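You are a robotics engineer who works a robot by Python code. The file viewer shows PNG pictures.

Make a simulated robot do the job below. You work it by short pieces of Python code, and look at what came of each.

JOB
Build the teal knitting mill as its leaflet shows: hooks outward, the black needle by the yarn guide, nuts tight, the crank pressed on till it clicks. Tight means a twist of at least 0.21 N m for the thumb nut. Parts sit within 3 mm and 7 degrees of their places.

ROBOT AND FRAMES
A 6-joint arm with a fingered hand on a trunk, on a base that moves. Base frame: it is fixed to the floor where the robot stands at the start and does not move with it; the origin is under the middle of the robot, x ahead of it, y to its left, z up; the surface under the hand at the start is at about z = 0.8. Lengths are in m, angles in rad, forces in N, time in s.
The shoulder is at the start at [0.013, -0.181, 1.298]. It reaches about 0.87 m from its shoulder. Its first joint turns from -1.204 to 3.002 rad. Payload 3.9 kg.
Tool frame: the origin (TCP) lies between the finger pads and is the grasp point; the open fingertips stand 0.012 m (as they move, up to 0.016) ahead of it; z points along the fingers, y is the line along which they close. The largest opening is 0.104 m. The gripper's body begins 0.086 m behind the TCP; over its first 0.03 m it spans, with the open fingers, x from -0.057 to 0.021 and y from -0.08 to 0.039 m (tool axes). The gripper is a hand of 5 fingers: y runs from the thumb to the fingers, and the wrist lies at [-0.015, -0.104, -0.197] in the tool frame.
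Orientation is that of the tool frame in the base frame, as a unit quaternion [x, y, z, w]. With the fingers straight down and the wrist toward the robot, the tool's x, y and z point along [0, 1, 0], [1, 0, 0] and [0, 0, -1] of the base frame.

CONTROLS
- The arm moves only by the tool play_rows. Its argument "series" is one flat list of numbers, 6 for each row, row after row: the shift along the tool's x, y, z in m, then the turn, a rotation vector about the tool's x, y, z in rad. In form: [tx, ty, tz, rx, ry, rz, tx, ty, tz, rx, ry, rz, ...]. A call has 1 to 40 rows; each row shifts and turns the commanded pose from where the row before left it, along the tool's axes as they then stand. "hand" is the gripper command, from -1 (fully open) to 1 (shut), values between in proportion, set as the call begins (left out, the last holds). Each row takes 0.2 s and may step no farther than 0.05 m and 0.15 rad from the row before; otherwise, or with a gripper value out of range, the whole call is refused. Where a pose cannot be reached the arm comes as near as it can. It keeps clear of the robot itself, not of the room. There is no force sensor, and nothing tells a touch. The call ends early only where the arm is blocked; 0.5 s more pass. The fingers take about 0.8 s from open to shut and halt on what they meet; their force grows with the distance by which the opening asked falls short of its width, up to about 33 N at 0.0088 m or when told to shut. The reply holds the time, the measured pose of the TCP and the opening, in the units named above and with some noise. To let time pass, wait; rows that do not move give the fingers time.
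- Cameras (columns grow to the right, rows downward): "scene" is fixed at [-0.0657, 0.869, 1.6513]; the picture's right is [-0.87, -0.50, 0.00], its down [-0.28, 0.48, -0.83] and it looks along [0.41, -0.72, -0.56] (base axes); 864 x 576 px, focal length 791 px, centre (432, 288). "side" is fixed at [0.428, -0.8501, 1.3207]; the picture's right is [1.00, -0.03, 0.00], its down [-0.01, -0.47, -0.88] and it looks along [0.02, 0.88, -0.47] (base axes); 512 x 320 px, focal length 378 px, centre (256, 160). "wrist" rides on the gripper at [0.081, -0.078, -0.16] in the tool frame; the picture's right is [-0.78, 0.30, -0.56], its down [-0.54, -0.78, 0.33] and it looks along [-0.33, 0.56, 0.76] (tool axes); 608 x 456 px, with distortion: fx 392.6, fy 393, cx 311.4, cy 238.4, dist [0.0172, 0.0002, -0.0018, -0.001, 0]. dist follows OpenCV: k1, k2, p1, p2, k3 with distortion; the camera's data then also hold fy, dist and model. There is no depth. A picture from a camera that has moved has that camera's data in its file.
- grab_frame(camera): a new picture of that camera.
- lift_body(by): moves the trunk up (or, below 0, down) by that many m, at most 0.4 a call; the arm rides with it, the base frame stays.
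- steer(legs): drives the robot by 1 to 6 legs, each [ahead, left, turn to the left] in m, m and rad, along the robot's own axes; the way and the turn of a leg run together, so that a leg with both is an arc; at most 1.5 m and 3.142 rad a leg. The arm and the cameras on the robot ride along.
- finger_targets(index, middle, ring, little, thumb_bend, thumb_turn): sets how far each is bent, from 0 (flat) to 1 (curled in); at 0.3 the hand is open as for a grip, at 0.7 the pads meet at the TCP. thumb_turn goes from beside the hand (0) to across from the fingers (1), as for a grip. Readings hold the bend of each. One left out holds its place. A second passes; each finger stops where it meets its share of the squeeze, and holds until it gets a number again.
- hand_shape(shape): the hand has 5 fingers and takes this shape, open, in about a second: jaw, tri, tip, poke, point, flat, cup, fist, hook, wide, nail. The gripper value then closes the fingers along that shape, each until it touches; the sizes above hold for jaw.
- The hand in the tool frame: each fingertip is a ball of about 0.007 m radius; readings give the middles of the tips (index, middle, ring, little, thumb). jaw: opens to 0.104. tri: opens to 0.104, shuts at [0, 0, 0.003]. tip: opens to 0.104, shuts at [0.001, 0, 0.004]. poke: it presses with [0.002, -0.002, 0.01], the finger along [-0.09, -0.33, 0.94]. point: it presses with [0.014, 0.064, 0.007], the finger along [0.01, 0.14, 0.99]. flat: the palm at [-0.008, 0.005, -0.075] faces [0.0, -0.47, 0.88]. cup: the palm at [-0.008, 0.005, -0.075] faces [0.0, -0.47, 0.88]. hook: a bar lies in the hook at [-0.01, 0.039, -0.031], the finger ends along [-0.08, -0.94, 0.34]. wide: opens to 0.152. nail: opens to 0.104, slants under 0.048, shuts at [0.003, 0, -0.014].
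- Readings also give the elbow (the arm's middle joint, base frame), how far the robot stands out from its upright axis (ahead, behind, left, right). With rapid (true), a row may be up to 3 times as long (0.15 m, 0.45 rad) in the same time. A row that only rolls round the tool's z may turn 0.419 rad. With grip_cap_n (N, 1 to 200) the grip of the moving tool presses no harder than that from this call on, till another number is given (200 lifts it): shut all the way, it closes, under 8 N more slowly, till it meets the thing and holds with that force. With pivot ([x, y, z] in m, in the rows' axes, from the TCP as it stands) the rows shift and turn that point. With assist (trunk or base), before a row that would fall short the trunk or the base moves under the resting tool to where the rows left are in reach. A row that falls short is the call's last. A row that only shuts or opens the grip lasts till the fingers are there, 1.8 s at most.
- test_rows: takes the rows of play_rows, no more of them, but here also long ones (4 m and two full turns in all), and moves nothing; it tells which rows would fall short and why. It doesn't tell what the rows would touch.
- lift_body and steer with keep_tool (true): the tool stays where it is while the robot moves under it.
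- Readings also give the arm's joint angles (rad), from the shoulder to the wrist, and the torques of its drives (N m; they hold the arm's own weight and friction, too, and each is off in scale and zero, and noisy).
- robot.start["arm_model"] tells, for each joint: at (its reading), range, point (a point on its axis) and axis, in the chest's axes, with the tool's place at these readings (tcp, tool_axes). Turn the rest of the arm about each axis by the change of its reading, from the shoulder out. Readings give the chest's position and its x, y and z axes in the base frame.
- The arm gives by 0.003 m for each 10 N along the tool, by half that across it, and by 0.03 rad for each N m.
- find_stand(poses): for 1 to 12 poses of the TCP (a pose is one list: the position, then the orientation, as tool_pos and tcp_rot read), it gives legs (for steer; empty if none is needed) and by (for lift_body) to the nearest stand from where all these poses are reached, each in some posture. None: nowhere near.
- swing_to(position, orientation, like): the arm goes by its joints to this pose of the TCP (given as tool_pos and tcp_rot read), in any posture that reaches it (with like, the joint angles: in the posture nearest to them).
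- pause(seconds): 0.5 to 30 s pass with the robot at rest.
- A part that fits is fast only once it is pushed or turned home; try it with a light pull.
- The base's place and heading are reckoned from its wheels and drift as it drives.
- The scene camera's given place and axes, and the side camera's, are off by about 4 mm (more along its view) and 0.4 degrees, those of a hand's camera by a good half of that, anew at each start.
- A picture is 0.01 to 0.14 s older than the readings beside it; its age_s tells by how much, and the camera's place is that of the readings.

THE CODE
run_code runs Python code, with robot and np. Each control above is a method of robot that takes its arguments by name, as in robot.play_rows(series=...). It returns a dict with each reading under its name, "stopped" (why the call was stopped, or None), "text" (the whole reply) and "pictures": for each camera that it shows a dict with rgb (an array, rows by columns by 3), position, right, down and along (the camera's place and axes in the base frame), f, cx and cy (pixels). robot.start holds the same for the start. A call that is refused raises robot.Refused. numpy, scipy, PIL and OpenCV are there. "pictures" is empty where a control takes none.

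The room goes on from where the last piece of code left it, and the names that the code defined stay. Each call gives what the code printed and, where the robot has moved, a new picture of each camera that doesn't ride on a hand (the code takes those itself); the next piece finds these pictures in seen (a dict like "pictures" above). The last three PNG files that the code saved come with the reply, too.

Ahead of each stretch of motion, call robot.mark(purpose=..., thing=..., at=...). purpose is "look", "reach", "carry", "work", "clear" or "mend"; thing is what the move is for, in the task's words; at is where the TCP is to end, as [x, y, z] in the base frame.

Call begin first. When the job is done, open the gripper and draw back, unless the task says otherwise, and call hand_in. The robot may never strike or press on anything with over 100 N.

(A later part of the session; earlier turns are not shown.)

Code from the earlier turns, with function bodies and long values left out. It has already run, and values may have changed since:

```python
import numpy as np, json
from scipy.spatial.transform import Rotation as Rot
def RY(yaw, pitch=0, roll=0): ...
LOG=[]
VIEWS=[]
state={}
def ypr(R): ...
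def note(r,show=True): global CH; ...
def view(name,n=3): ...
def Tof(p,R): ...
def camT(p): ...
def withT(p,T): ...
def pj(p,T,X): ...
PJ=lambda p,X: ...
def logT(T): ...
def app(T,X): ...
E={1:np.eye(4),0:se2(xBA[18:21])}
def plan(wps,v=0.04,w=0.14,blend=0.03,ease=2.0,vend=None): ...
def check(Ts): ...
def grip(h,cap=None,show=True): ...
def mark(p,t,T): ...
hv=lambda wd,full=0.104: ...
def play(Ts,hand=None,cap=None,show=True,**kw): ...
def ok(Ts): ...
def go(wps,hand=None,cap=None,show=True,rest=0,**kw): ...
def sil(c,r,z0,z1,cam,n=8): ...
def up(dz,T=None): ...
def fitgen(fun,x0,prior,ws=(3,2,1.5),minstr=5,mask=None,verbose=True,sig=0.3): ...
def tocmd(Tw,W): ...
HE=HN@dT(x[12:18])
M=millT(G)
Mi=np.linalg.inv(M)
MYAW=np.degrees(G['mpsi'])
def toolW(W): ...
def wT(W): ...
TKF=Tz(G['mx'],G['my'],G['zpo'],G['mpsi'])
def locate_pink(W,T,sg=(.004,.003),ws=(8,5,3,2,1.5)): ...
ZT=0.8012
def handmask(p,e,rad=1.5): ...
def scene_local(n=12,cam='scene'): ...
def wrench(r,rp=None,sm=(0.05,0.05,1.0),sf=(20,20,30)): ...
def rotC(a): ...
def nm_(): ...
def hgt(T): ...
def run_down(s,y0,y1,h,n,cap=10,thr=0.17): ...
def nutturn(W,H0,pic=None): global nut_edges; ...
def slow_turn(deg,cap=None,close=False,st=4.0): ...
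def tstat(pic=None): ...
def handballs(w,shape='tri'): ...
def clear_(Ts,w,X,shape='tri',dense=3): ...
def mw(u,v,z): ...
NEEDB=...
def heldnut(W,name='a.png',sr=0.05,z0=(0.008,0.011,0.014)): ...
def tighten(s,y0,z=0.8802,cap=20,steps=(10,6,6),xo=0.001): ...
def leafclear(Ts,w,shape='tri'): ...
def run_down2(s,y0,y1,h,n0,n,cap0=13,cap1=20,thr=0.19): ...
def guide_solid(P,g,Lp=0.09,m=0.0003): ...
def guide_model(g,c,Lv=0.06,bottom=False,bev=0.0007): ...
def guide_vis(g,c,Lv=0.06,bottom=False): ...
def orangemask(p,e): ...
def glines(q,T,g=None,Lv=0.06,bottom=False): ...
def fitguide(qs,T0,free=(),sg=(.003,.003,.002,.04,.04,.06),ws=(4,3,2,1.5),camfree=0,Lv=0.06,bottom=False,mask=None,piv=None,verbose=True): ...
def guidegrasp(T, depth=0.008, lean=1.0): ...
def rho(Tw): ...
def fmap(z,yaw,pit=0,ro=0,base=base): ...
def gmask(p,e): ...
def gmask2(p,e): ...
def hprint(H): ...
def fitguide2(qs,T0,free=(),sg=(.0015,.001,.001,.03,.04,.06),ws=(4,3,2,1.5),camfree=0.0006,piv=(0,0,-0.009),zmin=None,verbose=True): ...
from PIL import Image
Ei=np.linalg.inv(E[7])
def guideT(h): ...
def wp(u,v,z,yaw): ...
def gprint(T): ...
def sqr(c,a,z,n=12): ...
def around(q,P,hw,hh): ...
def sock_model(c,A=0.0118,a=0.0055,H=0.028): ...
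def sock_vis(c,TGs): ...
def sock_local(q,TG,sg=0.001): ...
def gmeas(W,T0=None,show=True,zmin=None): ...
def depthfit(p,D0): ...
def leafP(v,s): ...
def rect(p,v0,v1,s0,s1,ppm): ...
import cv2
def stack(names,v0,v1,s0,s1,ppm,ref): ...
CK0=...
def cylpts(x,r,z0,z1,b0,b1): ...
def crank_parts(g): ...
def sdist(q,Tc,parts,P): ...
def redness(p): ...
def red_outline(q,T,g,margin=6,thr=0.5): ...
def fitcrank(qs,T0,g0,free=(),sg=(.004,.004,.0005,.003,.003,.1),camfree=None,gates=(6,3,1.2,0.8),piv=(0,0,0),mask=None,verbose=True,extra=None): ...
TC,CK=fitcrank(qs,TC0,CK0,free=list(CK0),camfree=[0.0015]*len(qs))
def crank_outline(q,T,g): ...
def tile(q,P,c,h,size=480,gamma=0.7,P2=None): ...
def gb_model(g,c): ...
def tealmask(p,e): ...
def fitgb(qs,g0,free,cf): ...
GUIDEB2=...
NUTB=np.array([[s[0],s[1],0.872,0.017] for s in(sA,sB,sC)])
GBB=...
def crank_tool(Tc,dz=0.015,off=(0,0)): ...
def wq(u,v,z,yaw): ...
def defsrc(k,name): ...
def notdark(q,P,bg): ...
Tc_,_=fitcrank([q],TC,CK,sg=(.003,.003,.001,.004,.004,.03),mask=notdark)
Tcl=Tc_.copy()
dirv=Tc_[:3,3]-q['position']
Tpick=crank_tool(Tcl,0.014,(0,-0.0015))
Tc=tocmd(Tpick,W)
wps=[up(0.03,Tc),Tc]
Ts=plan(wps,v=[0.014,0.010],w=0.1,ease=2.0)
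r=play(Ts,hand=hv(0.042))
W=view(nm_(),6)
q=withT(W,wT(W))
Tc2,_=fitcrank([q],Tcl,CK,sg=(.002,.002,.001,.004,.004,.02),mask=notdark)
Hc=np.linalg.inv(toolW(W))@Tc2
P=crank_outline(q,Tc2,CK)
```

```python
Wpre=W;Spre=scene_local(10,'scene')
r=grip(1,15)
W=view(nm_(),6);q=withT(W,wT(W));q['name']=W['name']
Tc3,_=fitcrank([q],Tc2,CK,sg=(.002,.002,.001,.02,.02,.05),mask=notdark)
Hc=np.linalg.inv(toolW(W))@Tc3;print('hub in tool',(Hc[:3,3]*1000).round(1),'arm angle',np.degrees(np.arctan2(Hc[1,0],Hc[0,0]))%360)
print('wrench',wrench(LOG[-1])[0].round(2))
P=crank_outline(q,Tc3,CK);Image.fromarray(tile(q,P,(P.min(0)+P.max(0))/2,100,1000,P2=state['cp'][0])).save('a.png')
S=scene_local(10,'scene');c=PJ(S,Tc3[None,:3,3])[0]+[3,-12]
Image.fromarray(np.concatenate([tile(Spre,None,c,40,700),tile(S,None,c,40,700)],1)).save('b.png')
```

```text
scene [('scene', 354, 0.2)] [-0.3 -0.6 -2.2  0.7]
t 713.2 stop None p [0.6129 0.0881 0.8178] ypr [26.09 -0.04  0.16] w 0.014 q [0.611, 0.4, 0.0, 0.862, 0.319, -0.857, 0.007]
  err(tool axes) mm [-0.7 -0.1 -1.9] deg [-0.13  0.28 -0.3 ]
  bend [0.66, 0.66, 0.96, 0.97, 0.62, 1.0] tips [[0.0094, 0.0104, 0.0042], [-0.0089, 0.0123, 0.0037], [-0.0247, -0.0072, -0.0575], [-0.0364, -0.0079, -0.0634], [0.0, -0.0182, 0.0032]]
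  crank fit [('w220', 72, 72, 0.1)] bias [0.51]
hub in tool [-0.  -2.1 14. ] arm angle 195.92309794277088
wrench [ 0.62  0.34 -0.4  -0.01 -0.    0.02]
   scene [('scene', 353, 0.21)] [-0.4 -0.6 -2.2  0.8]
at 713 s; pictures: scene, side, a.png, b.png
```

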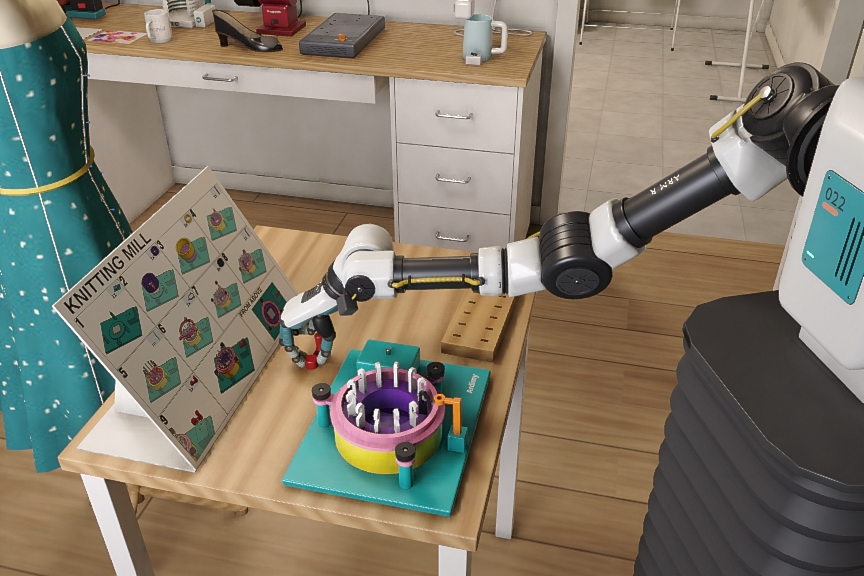

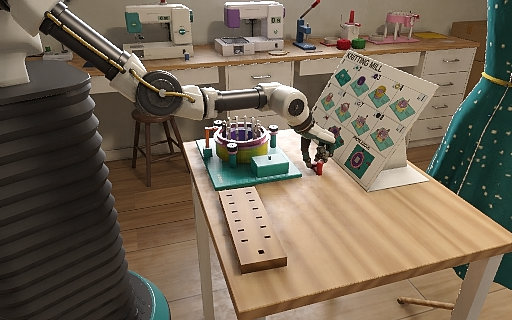

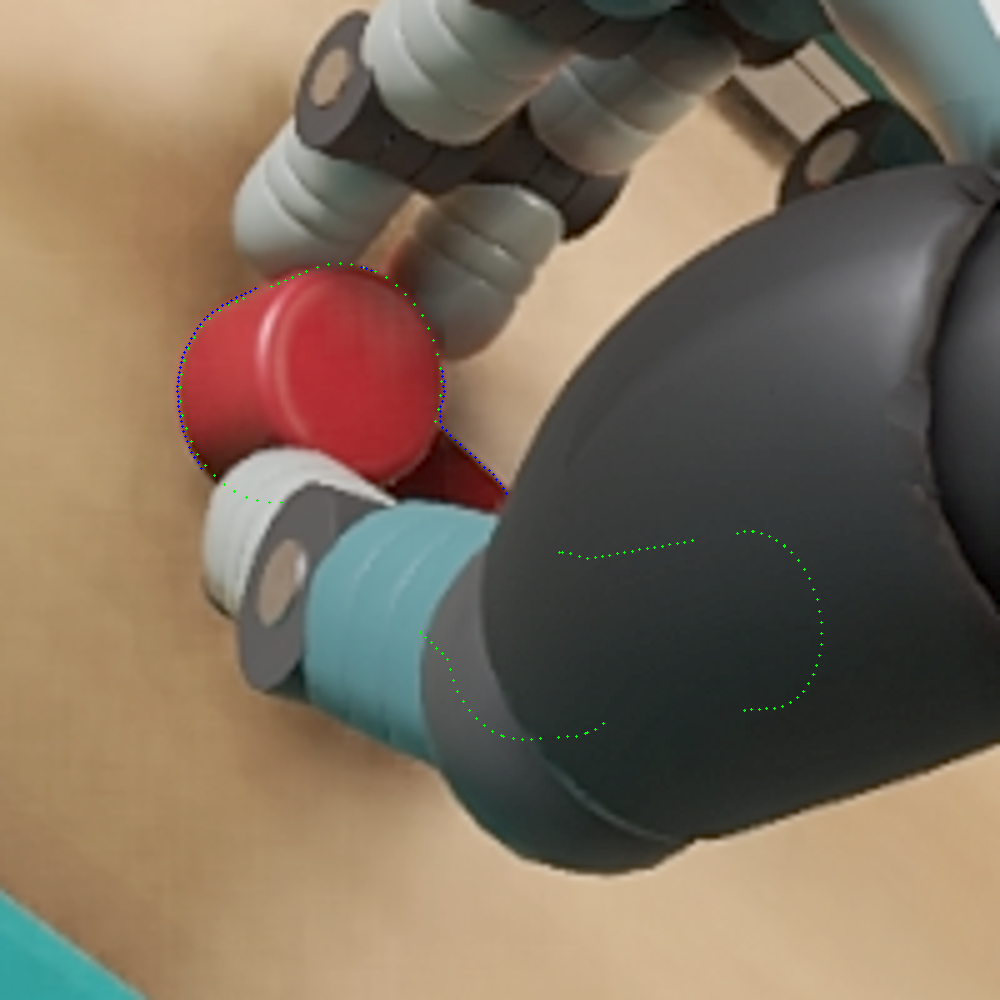

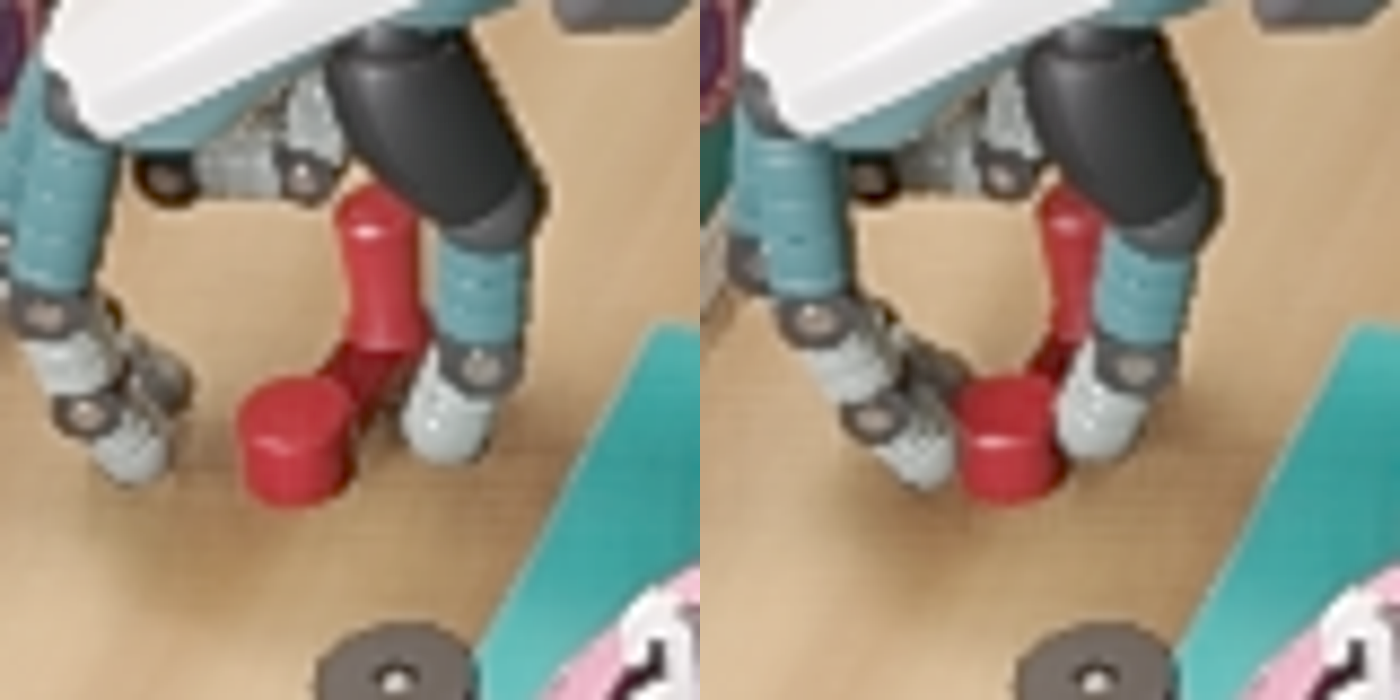

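```python
def sdist(q,Tc,parts,P):
    d=[]
    for X in parts:
        uv=pj(q,Tc,X);c=uv.mean(0);h=uv[cv2.convexHull((uv-c).astype(np.float32),returnPoints=False)[:,0]];t=np.roll(h,-1,0)-h;l=np.linalg.norm(t,axis=1);k=l>1e-4;n=np.c_[t[k,1],-t[k,0]]/l[k,None];n*=np.sign(((h[k]-c)*n).sum(1))[:,None]
        d.append((P@n.T-(h[k]*n).sum(1)).max(1))
    return np.min(d,0)
qs=[]
for n in ['w4','w3b','w64','w71','w22','w178','w218','w219']:
    p=[v for v in VIEWS if v['name']==n][-1];q_=withT(p,wT(p));q_['name']=n;qs.append(q_)
g0=dict(CK);g0['bh']=0.0008;g0['bk']=0.0015;g0['hh']=0.016;g0['hk']=0.0378;g0['zb0']=0.0
TC1,CK1=fitcrank(qs,TC,g0,free=[k for k in CK0],camfree=[0.0015]*len(qs),mask=notdark,gates=(5,2.5,1.2,0.8))
print({k:round(float(v)*1000,2) for k,v in CK1.items()});print(app(Mi,TC1[:3,3]),Rot.from_matrix(Mi[:3,:3]@TC1[:3,:3]).as_euler('ZYX',degrees=True))
print((state['cx'][19:19+24].reshape(-1,3)*1000).round(1))
ims=[]
for i in(0,2,3,4,6,7):
    q_=qs[i];Tc=camT(q_).copy();Tc[:3,3]+=state['cx'][19+3*i:22+3*i];q2=withT(q_,Tc);P=crank_outline(q2,TC1,CK1);ims.append(tile(q2,P,(P.min(0)+P.max(0))/2,int(np.ptp(P,axis=0).max()/2+6),P2=state['cp'][i]))
Image.fromarray(np.concatenate([np.concatenate(ims[i*3:i*3+3],1) for i in range(2)],0)).save('a.png')
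```

```text
crank fit [('w4', 219, 376, 0.1), ('w3b', 191, 266, 0.12), ('w64', 175, 198, 0.11), ('w71', 190, 201, 0.1), ('w22', 182, 186, 0.14), ('w178', 183, 190, 0.1), ('w218', 202, 333, 0.17), ('w219', 136, 149, 0.11)] bias [-0.16 -0.11  0.04  0.04  0.01 -0.01  0.22 -0.05]
{'rh': 10.82, 'hh': 15.69, 'La': 37.83, 'w': 6.75, 'za0': 0.59, 'za1': 8.28, 'rb': 8.9, 'zb0': -0.23, 'zb1': 8.97, 'rk': 7.74, 'hk': 37.28, 'bh': 0.2, 'bk': 0.26}
[ 0.17525492 -0.13586325  0.80098212] [-96.8532927    0.1520858   -0.15094461]
[[-0.8 -0.1  0.2]
 [-1.   0.6  0.2]
 [-0.2 -0.5  0.2]
 [-0.3 -0.6  0.3]
 [-0.6 -0.8  0.3]
 [ 0.5 -0.  -0.8]
 [ 0.7  0.6  0.5]
 [ 1.7  1.  -0.4]]
at 713 s; pictures: a.png
```

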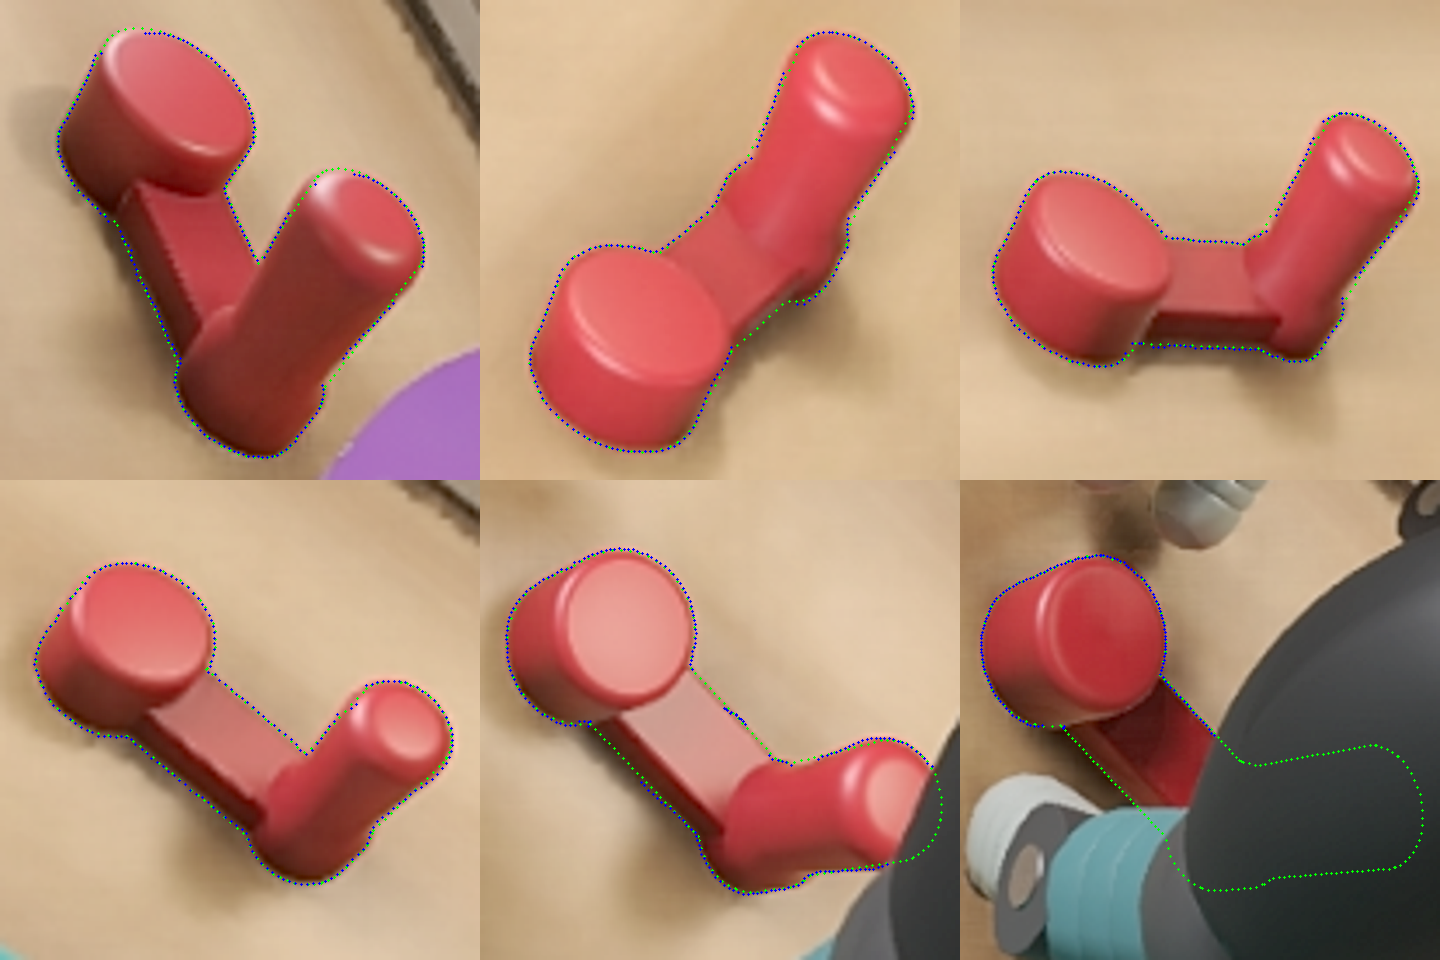

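```python
CK=CK1
q=withT(W,wT(W));q['name']=W['name'];T0=Tc3.copy();T0[:3,3]+=(Tc3[:3,3]-q['position'])*(ZT-Tc3[2,3])/(Tc3[2,3]-q['position'][2])
Tc4,_=fitcrank([q,S],T0,CK,sg=(.002,.002,.0005,.01,.01,.05),mask=notdark,camfree=[1e-5,0.0015],gates=(3,1.5,0.8))
Hc=np.linalg.inv(toolW(W))@Tc4
def hcprint(H):print('  hub in tool',(H[:3,3]*1000).round(2),'arm angle',round(np.degrees(np.arctan2(H[1,0],H[0,0]))%360,1),'tilt',np.degrees(H[:2,2]).round(2))
hcprint(Hc);print(app(Mi,Tc4[:3,3]),Rot.from_matrix(Mi[:3,:3]@Tc4[:3,:3]).as_euler('ZYX',degrees=True),state['cx'][6:12].round(4))
Hc0=Hc.copy();Wgrip=W
ZS=0.8600
def crankT(h): return Tof(mw(0.0401,-0.1387,ZS+h),Rot.from_euler('z',MYAW-90,degrees=True).as_matrix())
Tt=crankT(0.007)@np.linalg.inv(Hc);Tc=Ei@Tt@Tof((0,0,0),np.eye(3));Tc[:3,3]-=Ei[:3,:3]@M[:3,:3]@np.array([0.001,0,0.0005])
mid=Ei@Tof(mw(0.150,-0.137,0.876),RY(27.5));mid2=Ei@Tof(mw(0.075,-0.138,0.892),RY(31))
Ts=plan([up(0.025),mid,mid2,Tc],v=[0.012,0.02,0.022,0.014],w=0.1,ease=2.5);print(len(Ts),check(Ts),ok(Ts))
print(np.array([app(Mi,(E[7]@T@Hc)[:3,3]) for T in Ts]).round(3).tolist());print(clear_(Ts,0.015,np.r_[NEEDB,NUTB,GUIDEB2]),clear_(Ts,0.015,GBB))
```

```text
crank fit [('w220', 72, 72, 0.08), ('scene', 55, 85, 0.15)] bias [ 0.06 -0.04]
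  hub in tool [-0.99 -1.31 16.14] arm angle 193.7 tilt [ 0.51 -0.03]
[ 0.17201101 -0.13777168  0.80104405] [-93.52112953  -0.37005515   0.1882582 ] [ 0.      0.      0.     -0.0014 -0.0023  0.0011]
13 (np.float64(0.0001), np.float64(0.74), np.float64(0.13), array([ 0.06,  0.6 ,  0.  ,  1.78,  0.42, -1.17,  0.34])) None
[[0.172, -0.137, 0.802], [0.172, -0.137, 0.809], [0.17, -0.137, 0.821], [0.164, -0.138, 0.835], [0.153, -0.138, 0.849], [0.138, -0.138, 0.86], [0.118, -0.139, 0.866], [0.097, -0.139, 0.871], [0.078, -0.139, 0.873], [0.062, -0.139, 0.872], [0.05, -0.139, 0.869], [0.042, -0.139, 0.867], [0.039, -0.139, 0.866]]
(0.0642, 0, [0.081, -0.078, -0.165, 0.028]) (0.0127, 11, [0.0, -0.015, 0.003, 0.008])
at 713 s; pictures: scene, side
```

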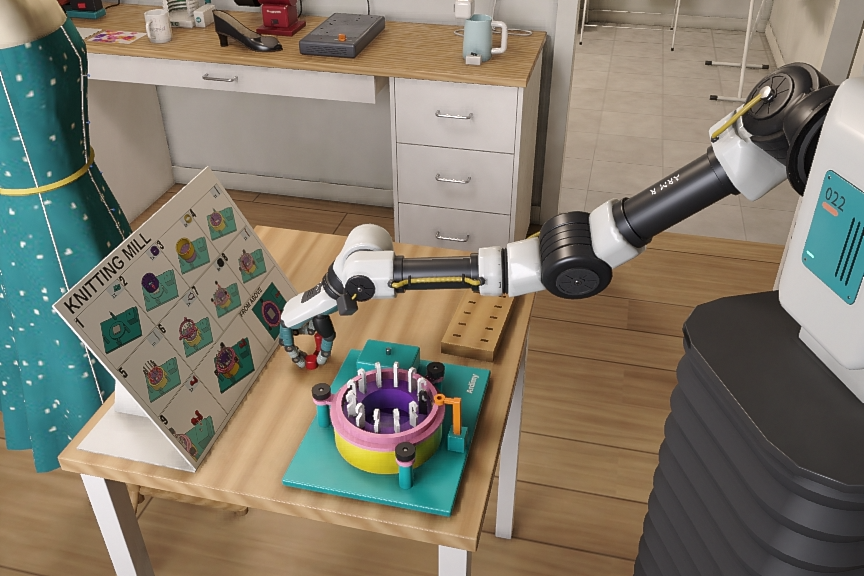

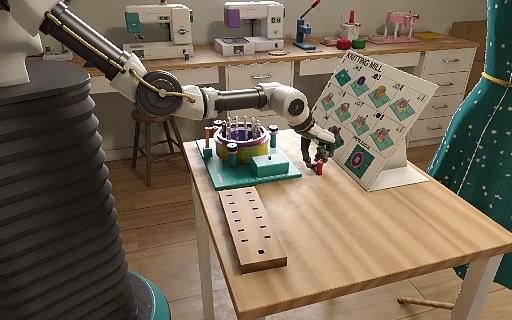

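```python
Tt=crankT(0.008)@np.linalg.inv(Hc);Tc=Ei@Tt;Tc[:3,3]-=Ei[:3,:3]@M[:3,:3]@np.array([0.0005,0,0.0])
Ts=plan([up(0.025),mid,up(0.001,mid2),Tc],v=[0.012,0.02,0.022,0.014],w=0.1,ease=2.5)
mark('carry','crank',Tc)
r=play(Ts+[Ts[-1]]);print(r['fingertips'])
W=view(nm_(),8);Image.fromarray(W['rgb']).resize((1216,912),Image.LANCZOS).save('a.png')
S=scene_local(12,'scene');D_=scene_local(12,'side');c=np.array([mw(0.04,-0.145,0.868)])
Image.fromarray(np.concatenate([tile(S,None,PJ(S,c)[0],45,700),tile(D_,None,PJ(D_,c)[0],28,700)],1)).save('b.png')
```

```text
t 716.9 stop None p [0.4866 0.0509 0.8841] ypr [29.49 -0.16  0.63] w 0.011 q [0.059, 0.599, 0.0, 1.789, 0.412, -1.183, 0.347]
  err(tool axes) mm [-0.5  0.5  0. ] deg [-0.19  0.12  0.1 ]
[[0.0069, 0.009, 0.0035], [-0.0078, 0.0121, 0.0043], [-0.0251, -0.0041, -0.0667], [-0.0374, -0.0065, -0.0697], [-0.0011, -0.0173, 0.0027]]
   scene [('scene', 367, 0.21)] [-0.3 -0.5 -1.8  0.2]
   side [('side', 153, 0.15)] [ 0.5 -0.4 -0.1 -3.5]
at 717 s; pictures: scene, side, a.png, b.png
```

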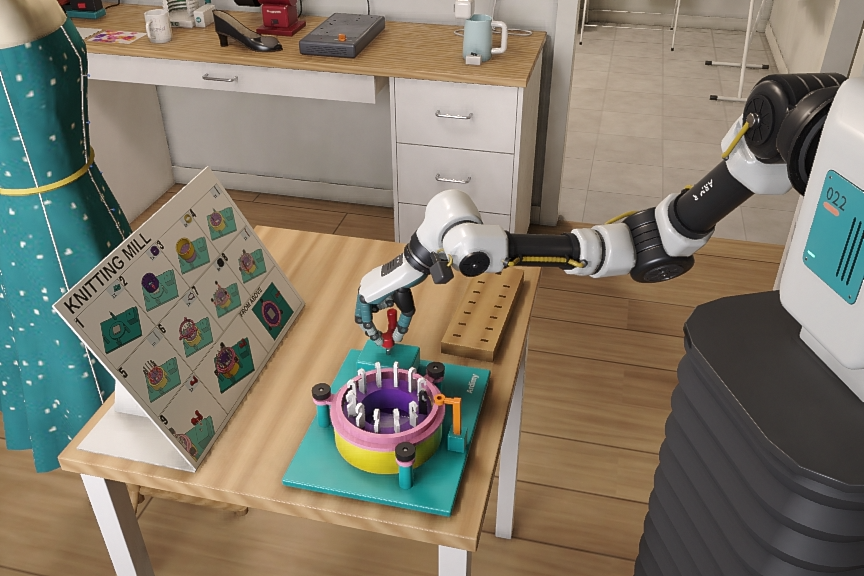

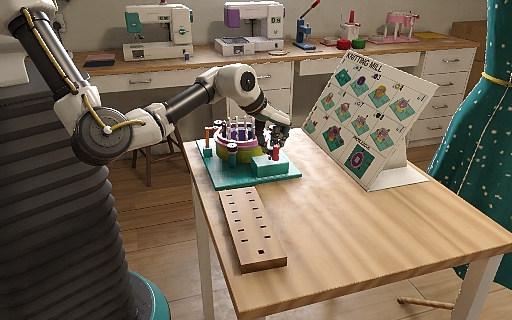

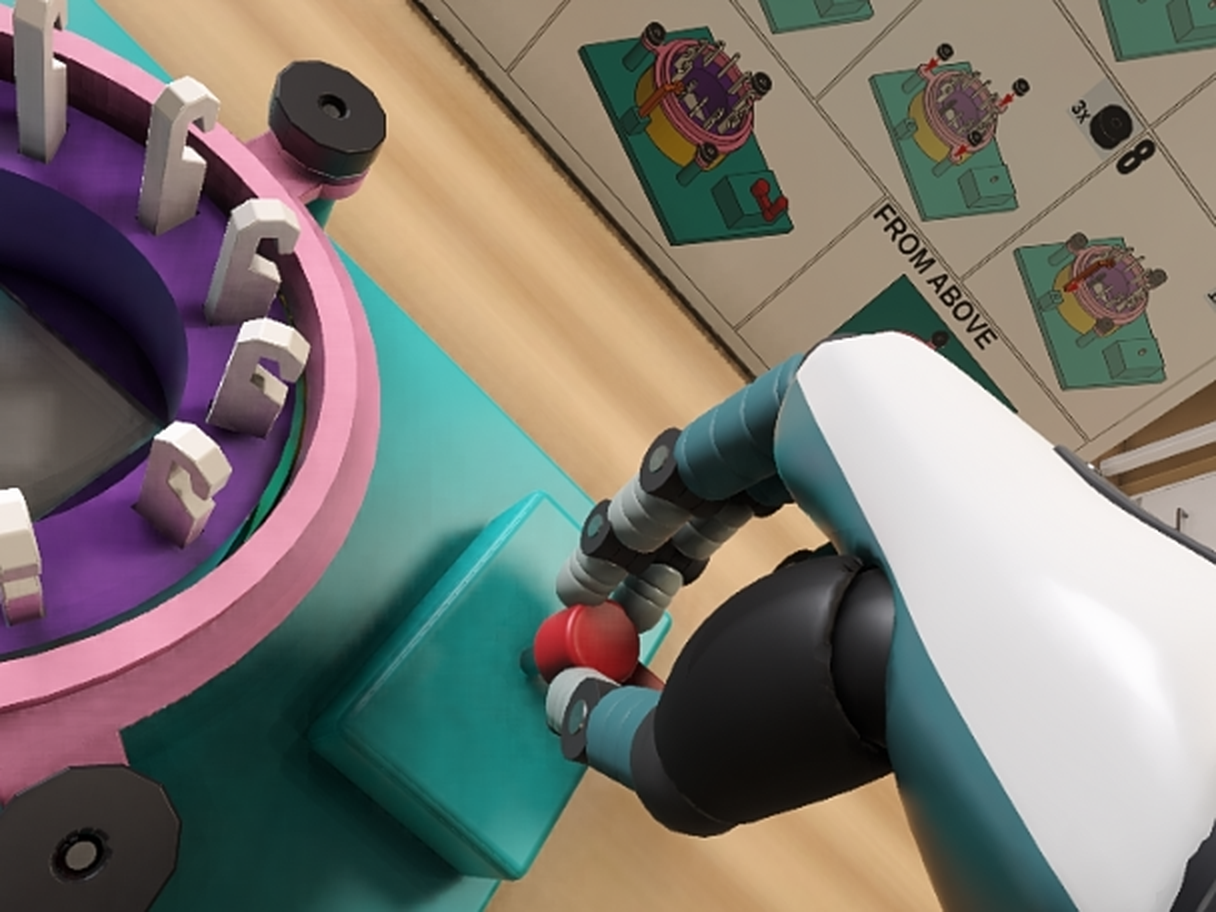

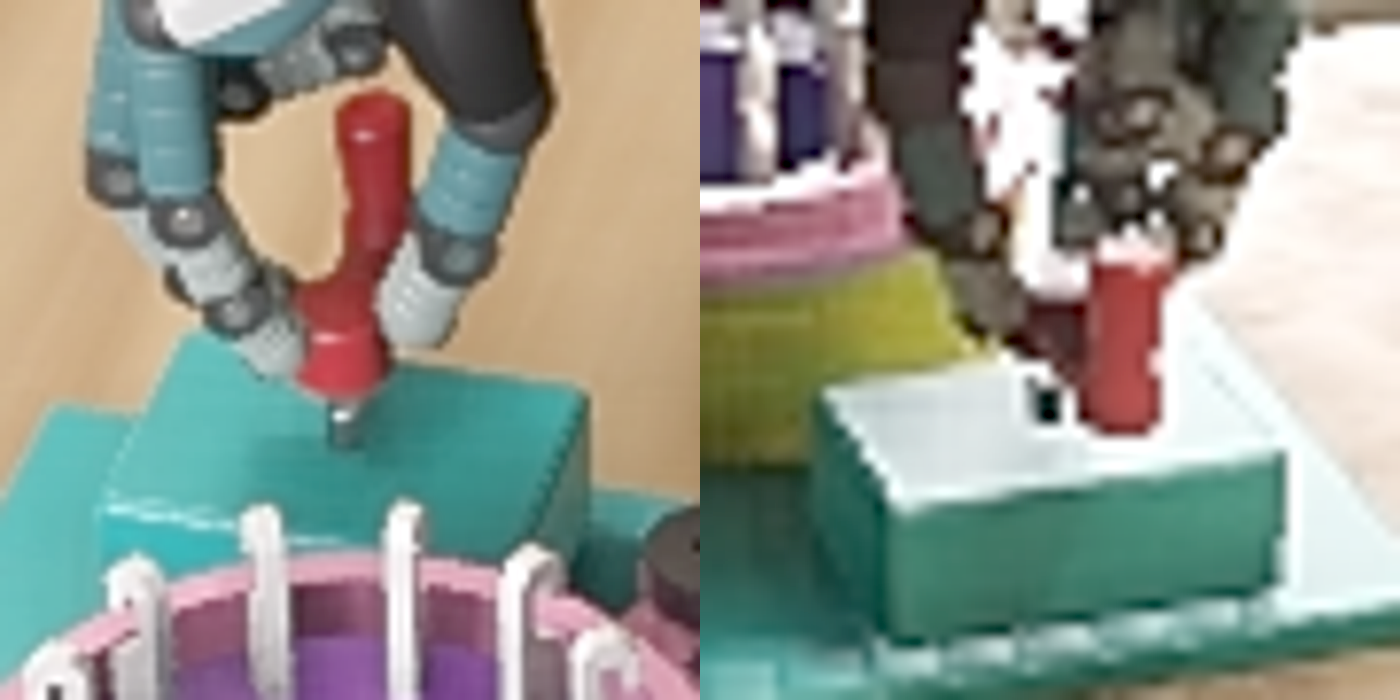

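```python
SHF=dict(r=0.00395,h=0.0108);SHB=mw(0.0401,-0.1387,0.8492)
def shaft_model(c,r=None,h=None):
    r=r or SHF['r'];h=h or SHF['h'];ce=np.array([SHB[0],SHB[1],0]);z=SHB[2];az=np.arctan2(c[1]-ce[1],c[0]-ce[0]);N=lambda a_:np.c_[np.cos(a_),np.sin(a_),0*a_]
    o=[ce+N(az+np.linspace(-1.45,1.45,15))*r+[0,0,z]]+list(sil(ce,r,z,z+h-0.001,c,8))+[ce+N(az+np.linspace(-1.3,1.3,9))*r+[0,0,z+h-0.001]]
    return o,np.r_[np.ones(15),np.ones(16),np.full(9,0.5)]
def shaft_local(q,Tcr,sg=0.001,top=True):
    T0=camT(q);o,w=shaft_model(T0[:3,3]);X=np.concatenate(o)
    if not top:w[-9:]=0
    if Tcr is not None:w=w*(sdist(q,T0,[app(Tcr,P) for P in crank_parts(CK)],PJ(q,X))>(2.5 if q['name'][0]=='w' else 1.2))
    def cam(x):
        T=T0.copy();T[:3,3]+=x[:3];return T
    f=lambda x:[(q,[pj(q,cam(x),e) for e in o],w)]
    x=fitgen(f,np.zeros(3),lambda x:x/np.array([sg,sg,sg*0.5]),ws=(3,2.4,2),verbose=False,minstr=2.5)
    print('  shaft',state['fitstat'],'cam shift mill',(Mi[:3,:3]@x[:3]*1000).round(2));p=withT(q,cam(x));p['pts']=np.concatenate(f(x)[0][1])[w>0];return p
def cprint(T):
    print('  hub-shaft (mill) mm',((Mi[:3,:3]@(T[:3,3]-SHB))*1000).round(2),'euler mill',Rot.from_matrix(Mi[:3,:3]@T[:3,:3]).as_euler('ZYX',degrees=True).round(2),'axis tilt u,v',np.degrees((Mi[:3,:3]@T[:3,2])[:2]).round(2))
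q=locate_pink(W,TKF);q['name']=W['name'];print(app(Mi,W['Tt'][:3,3]),ypr(W['Tt'][:3,:3]))
T5,_=fitcrank([q,S],W['Tt']@Hc,CK,sg=(.002,.002,.0015,.06,.06,.1),piv=(0,0,0.012),mask=notdark,camfree=[1e-5,0.0005],gates=(6,3,1.5,0.8));cprint(T5);hcprint(np.linalg.inv(W['Tt'])@T5)
q2=shaft_local(q,T5);S2=shaft_local(S,T5)
T6,_=fitcrank([q2,S2],T5,CK,sg=(.002,.002,.0015,.06,.06,.1),piv=(0,0,0.012),mask=notdark,camfree=[1e-5,0.0001],gates=(3,1.5,0.8));cprint(T6);hcprint(np.linalg.inv(camT(q2)@np.linalg.inv(HE))@T6)
def cshow(q2,S2,T,fn='a.png'):
    c=np.array([T[:3,3]+[0,0,0.003]])
    Image.fromarray(np.concatenate([tile(q2,np.r_[crank_outline(q2,T,CK),q2.get('pts',np.zeros((0,2)))],PJ(q2,c)[0]+[5,0],45,760,P2=state['cp'][0]),tile(S2,np.r_[crank_outline(S2,T,CK),S2.get('pts',np.zeros((0,2)))],PJ(S2,c)[0]+[0,-9],28,760,P2=state['cp'][1])],1)).save(fn)
cshow(q2,S2,T6)
```

```text
pink locate [('w221', 150, 0.13)] [ 0.8  0.6 -0.1  0.5  0.7 -0.3]
[ 0.04148172 -0.13699131  0.884502  ] [29.46 -0.11  0.63]
  crank fit [('w221', 64, 68, 0.07), ('scene', 63, 93, 0.19)] bias [-0.13 -0.16]
  hub-shaft (mill) mm [-0.04 -0.5  19.02] euler mill [-87.16   0.1   -2.96] axis tilt u,v [2.96 0.05]
  hub in tool [-1.99 -1.94 16.25] arm angle 190.8 tilt [-0.02  3.  ]
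  shaft [('w221', 11, 0.06)] cam shift mill [-0.03 -0.8   0.05]
  shaft [('scene', 28, 0.09)] cam shift mill [-0.3  -0.04 -0.02]
  crank fit [('w221', 64, 68, 0.08), ('scene', 64, 93, 0.19)] bias [-0.03 -0.17]
  hub-shaft (mill) mm [ 0.23 -1.52 18.48] euler mill [-87.38  -0.06  -3.28] axis tilt u,v [3.27 0.21]
  hub in tool [-2.28 -1.7  16.84] arm angle 191.0 tilt [0.07 3.34]
at 717 s; pictures: a.png
```

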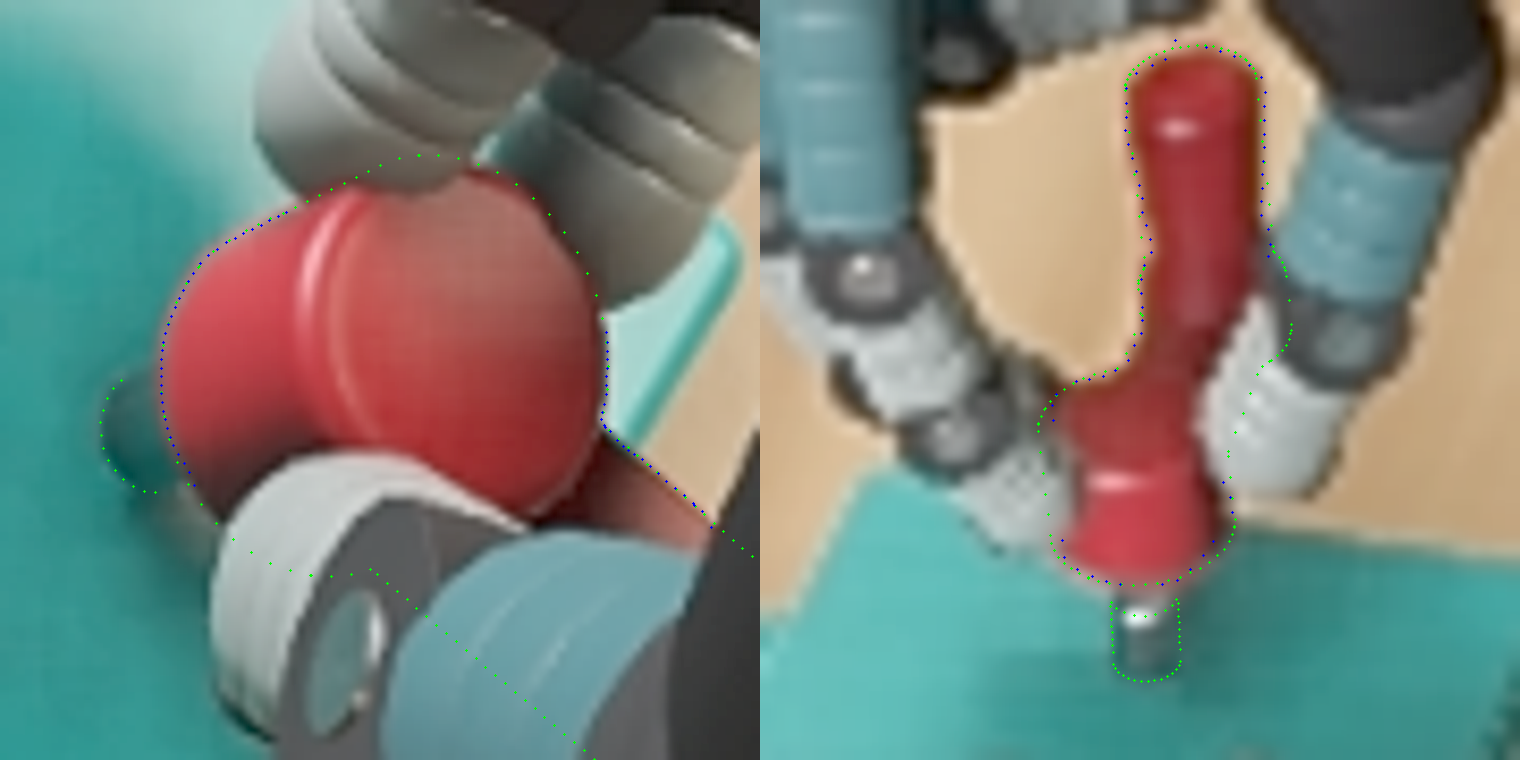

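```python
import copy
qs=[]
for n in ['w176','w181','w180','w168','w207','w160','w178','w179']:
    p=dict([v for v in VIEWS if v['name']==n][-1]);p.pop('Tt',None)
    try:
        q_=locate_pink(p,TKF);q_['name']=n;qs.append(q_)
    except Exception as e:print(n,e)
qs.append(Spre)
def shfull(c,ce,z,r,h):
    ce=np.array([ce[0],ce[1],0]);az=np.arctan2(c[1]-ce[1],c[0]-ce[0]);N=lambda a_:np.c_[np.cos(a_),np.sin(a_),0*a_]
    return [ce+N(az+np.linspace(-1.45,1.45,15))*r+[0,0,z]]+list(sil(ce,r,z,z+h-0.001,c,6))+[ce+N(az+np.pi+np.linspace(-1.0,1.0,10))*(r-0.0005)+[0,0,z+h-0.0002]]
def f(x):
    o=[]
    for i,q_ in enumerate(qs):
        T=camT(q_).copy();T[:3,3]+=x[5+3*i:8+3*i];o.append((q_,[pj(q_,T,e) for e in shfull(T[:3,3],SHB+x[:3],SHB[2]+x[2],SHF['r']+x[3],SHF['h']+x[4])],np.ones(37)))
    return o
s=np.r_[[.002]*3,.0005,.001,[0.0004]*(3*len(qs))]
x=fitgen(f,np.zeros(len(s)),lambda x:x/s,ws=(4,3,2,1.5),minstr=3);print(app(Mi,SHB+x[:3]),x[3:5],(x[5:].reshape(-1,3)@Mi[:3,:3].T*1000).round(2),np.sqrt(np.diag(state['cov']))[:5].round(5));xs=x.copy()
ims=[tile(l[0],np.concatenate(l[1]),np.concatenate(l[1]).mean(0),16 if l[0]['name'][0]=='w' else 9,400) for l in f(x)]
while len(ims)<9:ims.append(ims[0]*0)
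Image.fromarray(np.concatenate([np.concatenate(ims[i*3:i*3+3],1) for i in range(3)],0)).save('a.png')
```

```text
pink locate [('w176', 118, 0.12)] [ 0.9 -0.3  0.2  0.3 -0.1 -0.7]
  pink locate [('w181', 116, 0.12)] [ 0.6 -0.4 -0.5  0.1  0.   0.1]
  pink locate [('w180', 189, 0.13)] [ 1.7  0.1 -0.1  0.5  1.5 -2.1]
  pink locate [('w168', 302, 0.12)] [ 0.7  0.5 -0.3  1.5  0.6  0.5]
  pink locate [('w207', 346, 0.12)] [-0.   0.  -0.7  0.  -0.9  0.1]
  pink locate [('w160', 305, 0.14)] [ 0.3  0.4 -0.4  1.8 -0.8  0.6]
  pink locate [('w178', 235, 0.14)] [ 0.7 -0.3  0.3  0.6  0.4 -0.5]
  pink locate [('w179', 217, 0.14)] [ 1.4  0.8  0.2  1.  -0.4  1.5]
  fit [('w176', 35, 0.16), ('w181', 35, 0.14), ('w180', 35, 0.06), ('w168', 37, 0.1), ('w207', 36, 0.11), ('w160', 37, 0.1), ('w178', 35, 0.1), ('w179', 35, 0.06), ('scene', 29, 0.11)]
[ 0.03977392 -0.13768781  0.85012557] [-0.00004244 -0.00067457] [[-0.17 -0.01 -0.1 ]
 [ 0.01  0.04 -0.09]
 [ 0.01  0.2  -0.17]
 [ 0.16  0.03  0.17]
 [ 0.04 -0.29 -0.11]
 [ 0.12  0.06  0.13]
 [ 0.03  0.05  0.04]
 [-0.   -0.01  0.01]
 [-0.19 -0.12  0.07]] [0.00025 0.00021 0.00034 0.00004 0.00014]
at 717 s; pictures: a.png
```

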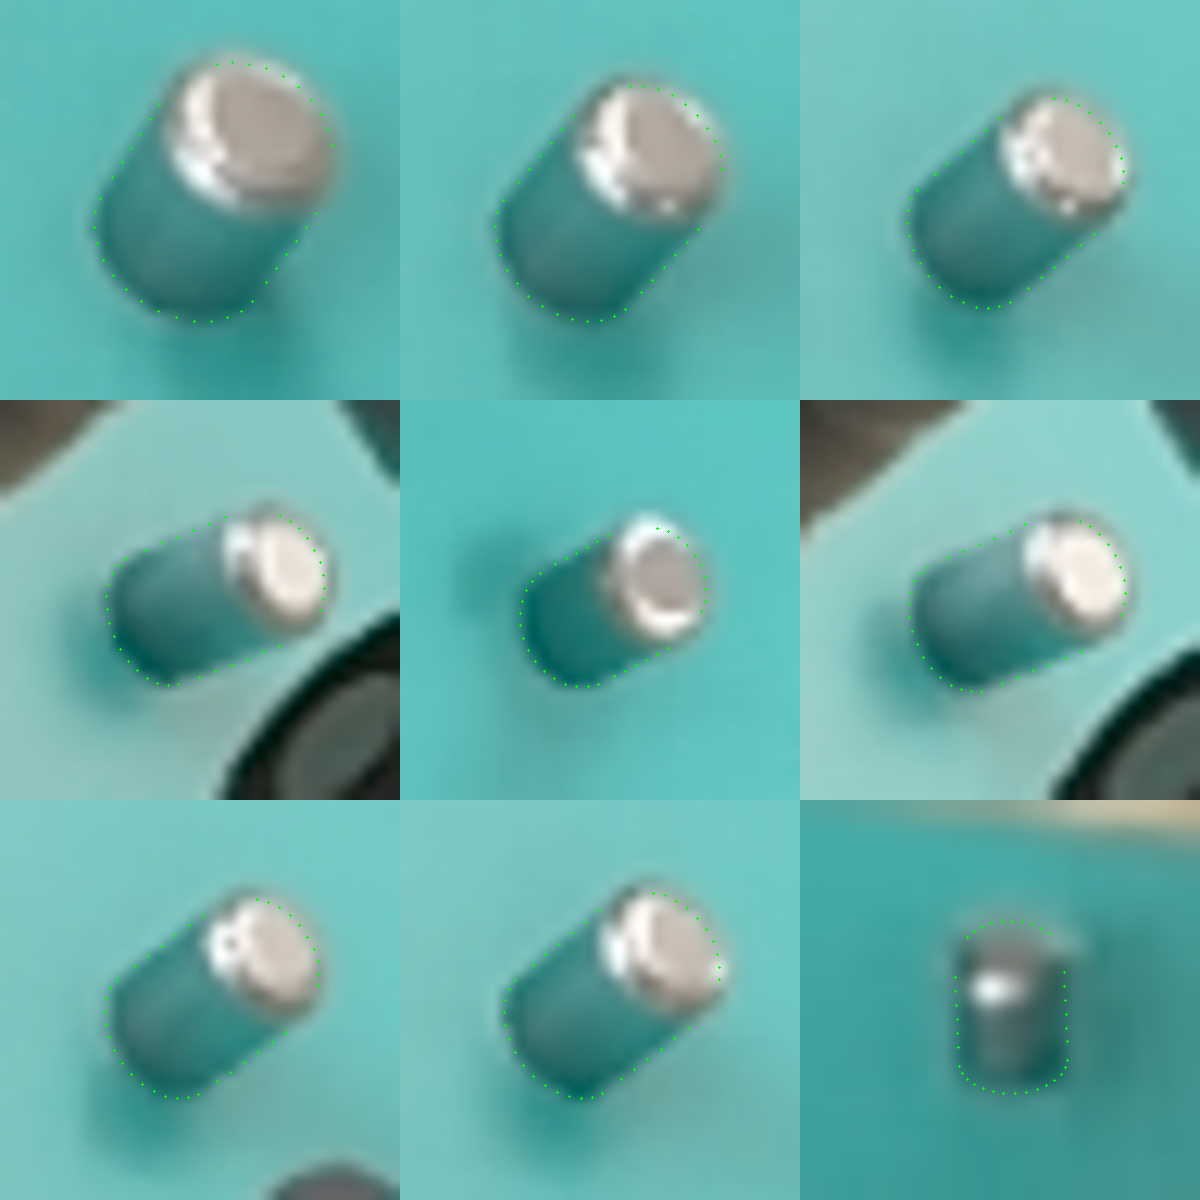

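```python
SHB=SHB+xs[:3];SHF=dict(r=0.0039,h=0.0104)
def cmeas(W,Hc,S=None,T0=None,shaft=True,sg=(.002,.002,.001,.06,.06,.1),side=False):
    W.pop('Tt',None);q=locate_pink(W,TKF);q['name']=W['name'];S=S or scene_local(12,'scene');T0=W['Tt']@Hc if T0 is None else T0
    T,_=fitcrank([q,S],T0,CK,sg=sg,piv=(0,0,0.012),mask=notdark,camfree=[1e-5,0.0003],gates=(6,3,1.5,0.8));cprint(T)
    q2,S2=q,S
    if shaft:
        q2=shaft_local(q,T,0.0004);S2=shaft_local(S,T,0.0005);W['Tt']=camT(q2)@np.linalg.inv(HE)
        T,_=fitcrank([q2,S2],T,CK,sg=sg,piv=(0,0,0.012),mask=notdark,camfree=[1e-5,0.0001],gates=(3,1.5,0.8));cprint(T)
    else:q2=dict(q);q2.pop('pts');S2=dict(S);S2.pop('pts',None)
    hcprint(np.linalg.inv(W['Tt'])@T);print('  tool',app(Mi,W['Tt'][:3,3]).round(4),ypr(W['Tt'][:3,:3]));cshow(q2,S2,T);return T
T6=cmeas(W,Hc,S,T6)
P=crank_outline(D_,T6,CK);o,_=shaft_model(np.array(D_['position']));Image.fromarray(tile(D_,np.r_[P,PJ(D_,np.concatenate(o))],P.mean(0),20,800,1.0)).save('b.png')
```

```text
pink locate [('w221', 150, 0.13)] [ 0.8  0.6 -0.1  0.5  0.7 -0.3]
  crank fit [('w221', 64, 68, 0.07), ('scene', 63, 93, 0.18)] bias [-0.09 -0.15]
  hub-shaft (mill) mm [ 0.37 -1.6  17.88] euler mill [-87.26  -0.01  -3.4 ] axis tilt u,v [3.4  0.17]
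  shaft [('w221', 12, 0.05)] cam shift mill [ 0.1  -0.1   0.02]
  shaft [('scene', 27, 0.08)] cam shift mill [-0.23 -0.11  0.01]
  crank fit [('w221', 64, 68, 0.08), ('scene', 65, 93, 0.21)] bias [-0.11 -0.18]
  hub-shaft (mill) mm [ 0.37 -1.64 18.14] euler mill [-87.46  -0.24  -3.22] axis tilt u,v [3.2  0.38]
  hub in tool [-2.01 -1.96 16.23] arm angle 191.1 tilt [0.24 3.31]
  tool [ 0.0416 -0.1371  0.8845] [29.46 -0.11  0.63]
at 717 s; pictures: a.png, b.png
```

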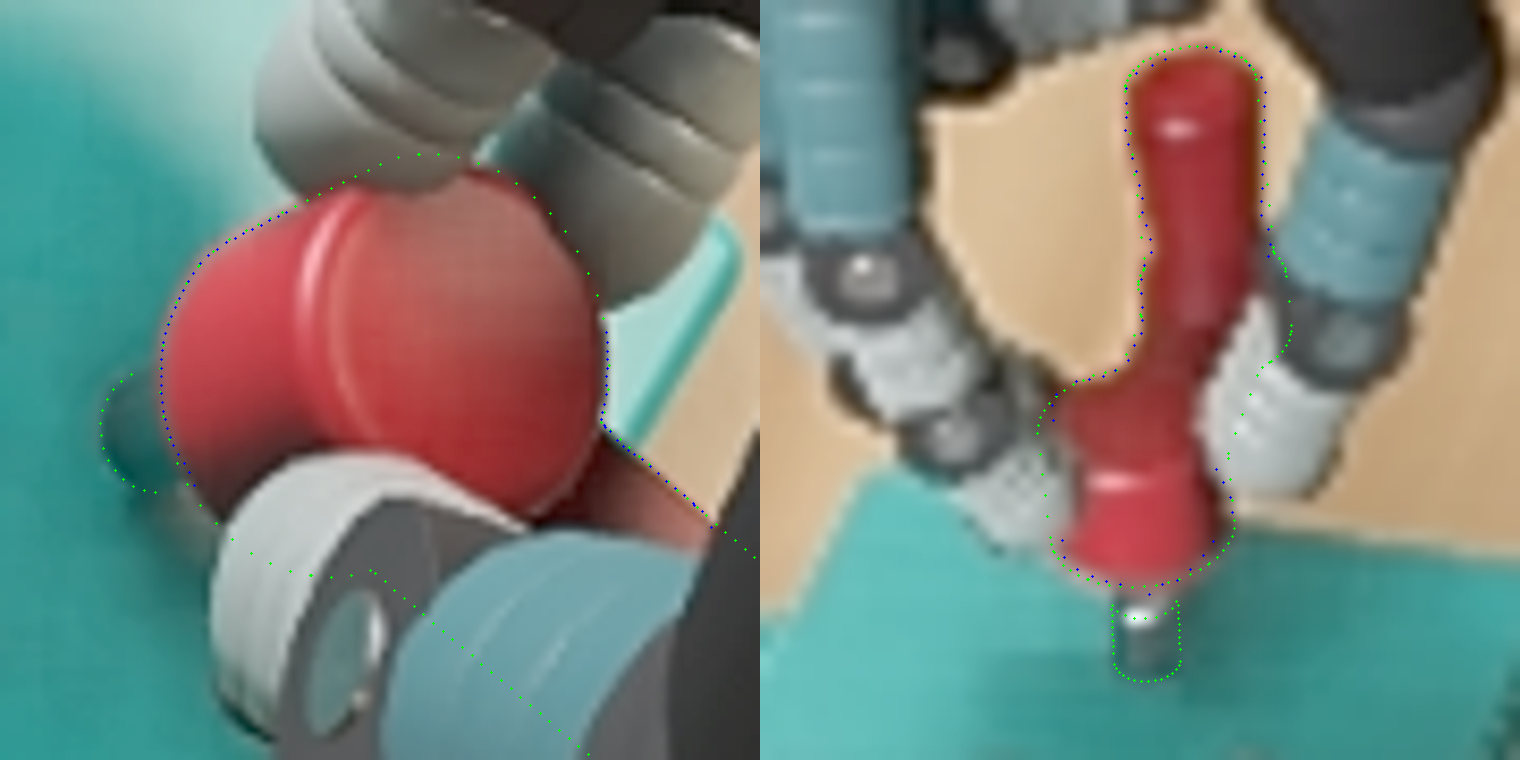

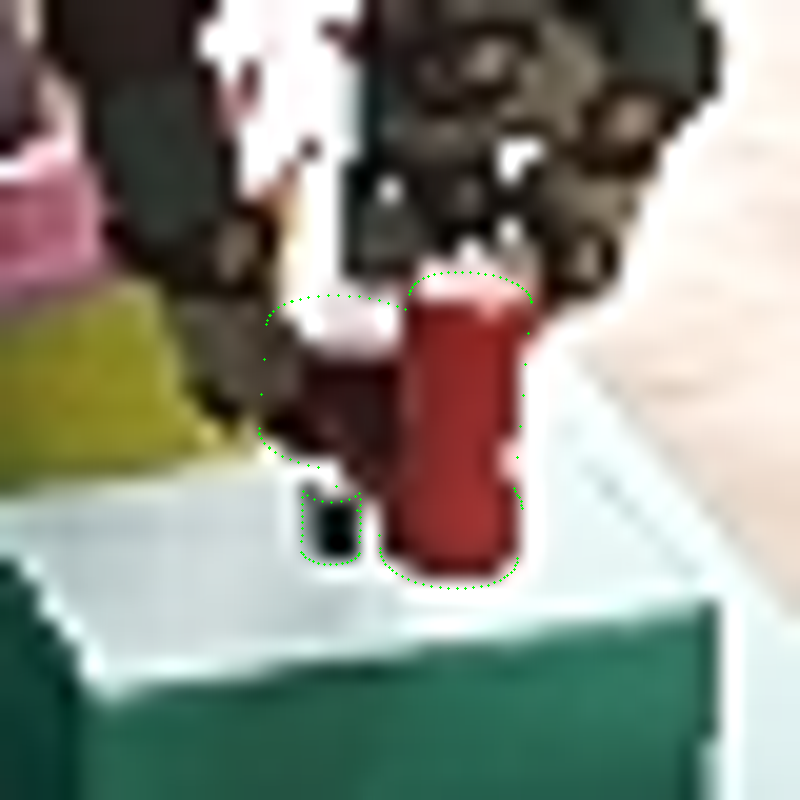

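```python
Hc=np.linalg.inv(W['Tt'])@T6
def crankT(h): return Tof(SHB+[0,0,h],Rot.from_euler('z',MYAW-90,degrees=True).as_matrix())
Tc=tocmd(crankT(0.0130)@np.linalg.inv(Hc),W);print((logT(np.linalg.inv(state['cmd'])@Tc)*[1000,1000,1000,57.3,57.3,57.3]).round(2))
mark('carry','crank',Tc)
r=go([Tc],v=0.0025,w=0.03,ease=1.5,rest=1);print(r['fingertips'])
W=view(nm_(),8);T7=cmeas(W,Hc)
```

```text
[ 1.74 -0.78  5.14 -3.21 -0.46  2.5 ]
t 718.0 stop None p [0.4837 0.0527 0.8786] ypr [27.16 -3.1   0.42] w 0.0102 q [0.023, 0.571, 0.0, 1.799, 0.326, -1.121, 0.403]
  err(tool axes) mm [ 0.7 -0.4  0.4] deg [ 0.07  0.31 -0.09]
[[0.0093, 0.0099, 0.0031], [-0.0078, 0.0121, 0.0043], [-0.0251, -0.0041, -0.0667], [-0.0374, -0.0065, -0.0697], [-0.0011, -0.0183, 0.0032]]
  pink locate [('w222', 146, 0.16)] [ 0.4  1.6 -0.5  0.2  0.8 -1.4]
   scene [('scene', 364, 0.21)] [-0.3 -0.5 -1.8  0.3]
  crank fit [('w222', 56, 114, 0.08), ('scene', 64, 93, 0.18)] bias [-0.04 -0.18]
  hub-shaft (mill) mm [ 0.69  1.28 12.22] euler mill [-90.25   1.3    0.71] axis tilt u,v [-0.71 -1.3 ]
  shaft [('w222', 0, None)] cam shift mill [0. 0. 0.]
  shaft [('scene', 14, 0.08)] cam shift mill [-0.18  0.13 -0.05]
  crank fit [('w222', 57, 114, 0.08), ('scene', 66, 93, 0.18)] bias [ 0.05 -0.21]
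  hub-shaft (mill) mm [ 1.01  1.08 11.73] euler mill [-90.56   1.15   1.1 ] axis tilt u,v [-1.11 -1.14]
  hub in tool [-2.03 -1.06 17.66] arm angle 191.9 tilt [-0.45  1.82]
  tool [ 0.0405 -0.1347  0.8796] [27.13 -3.13  0.46]
at 718 s; pictures: scene, side, a.png
```

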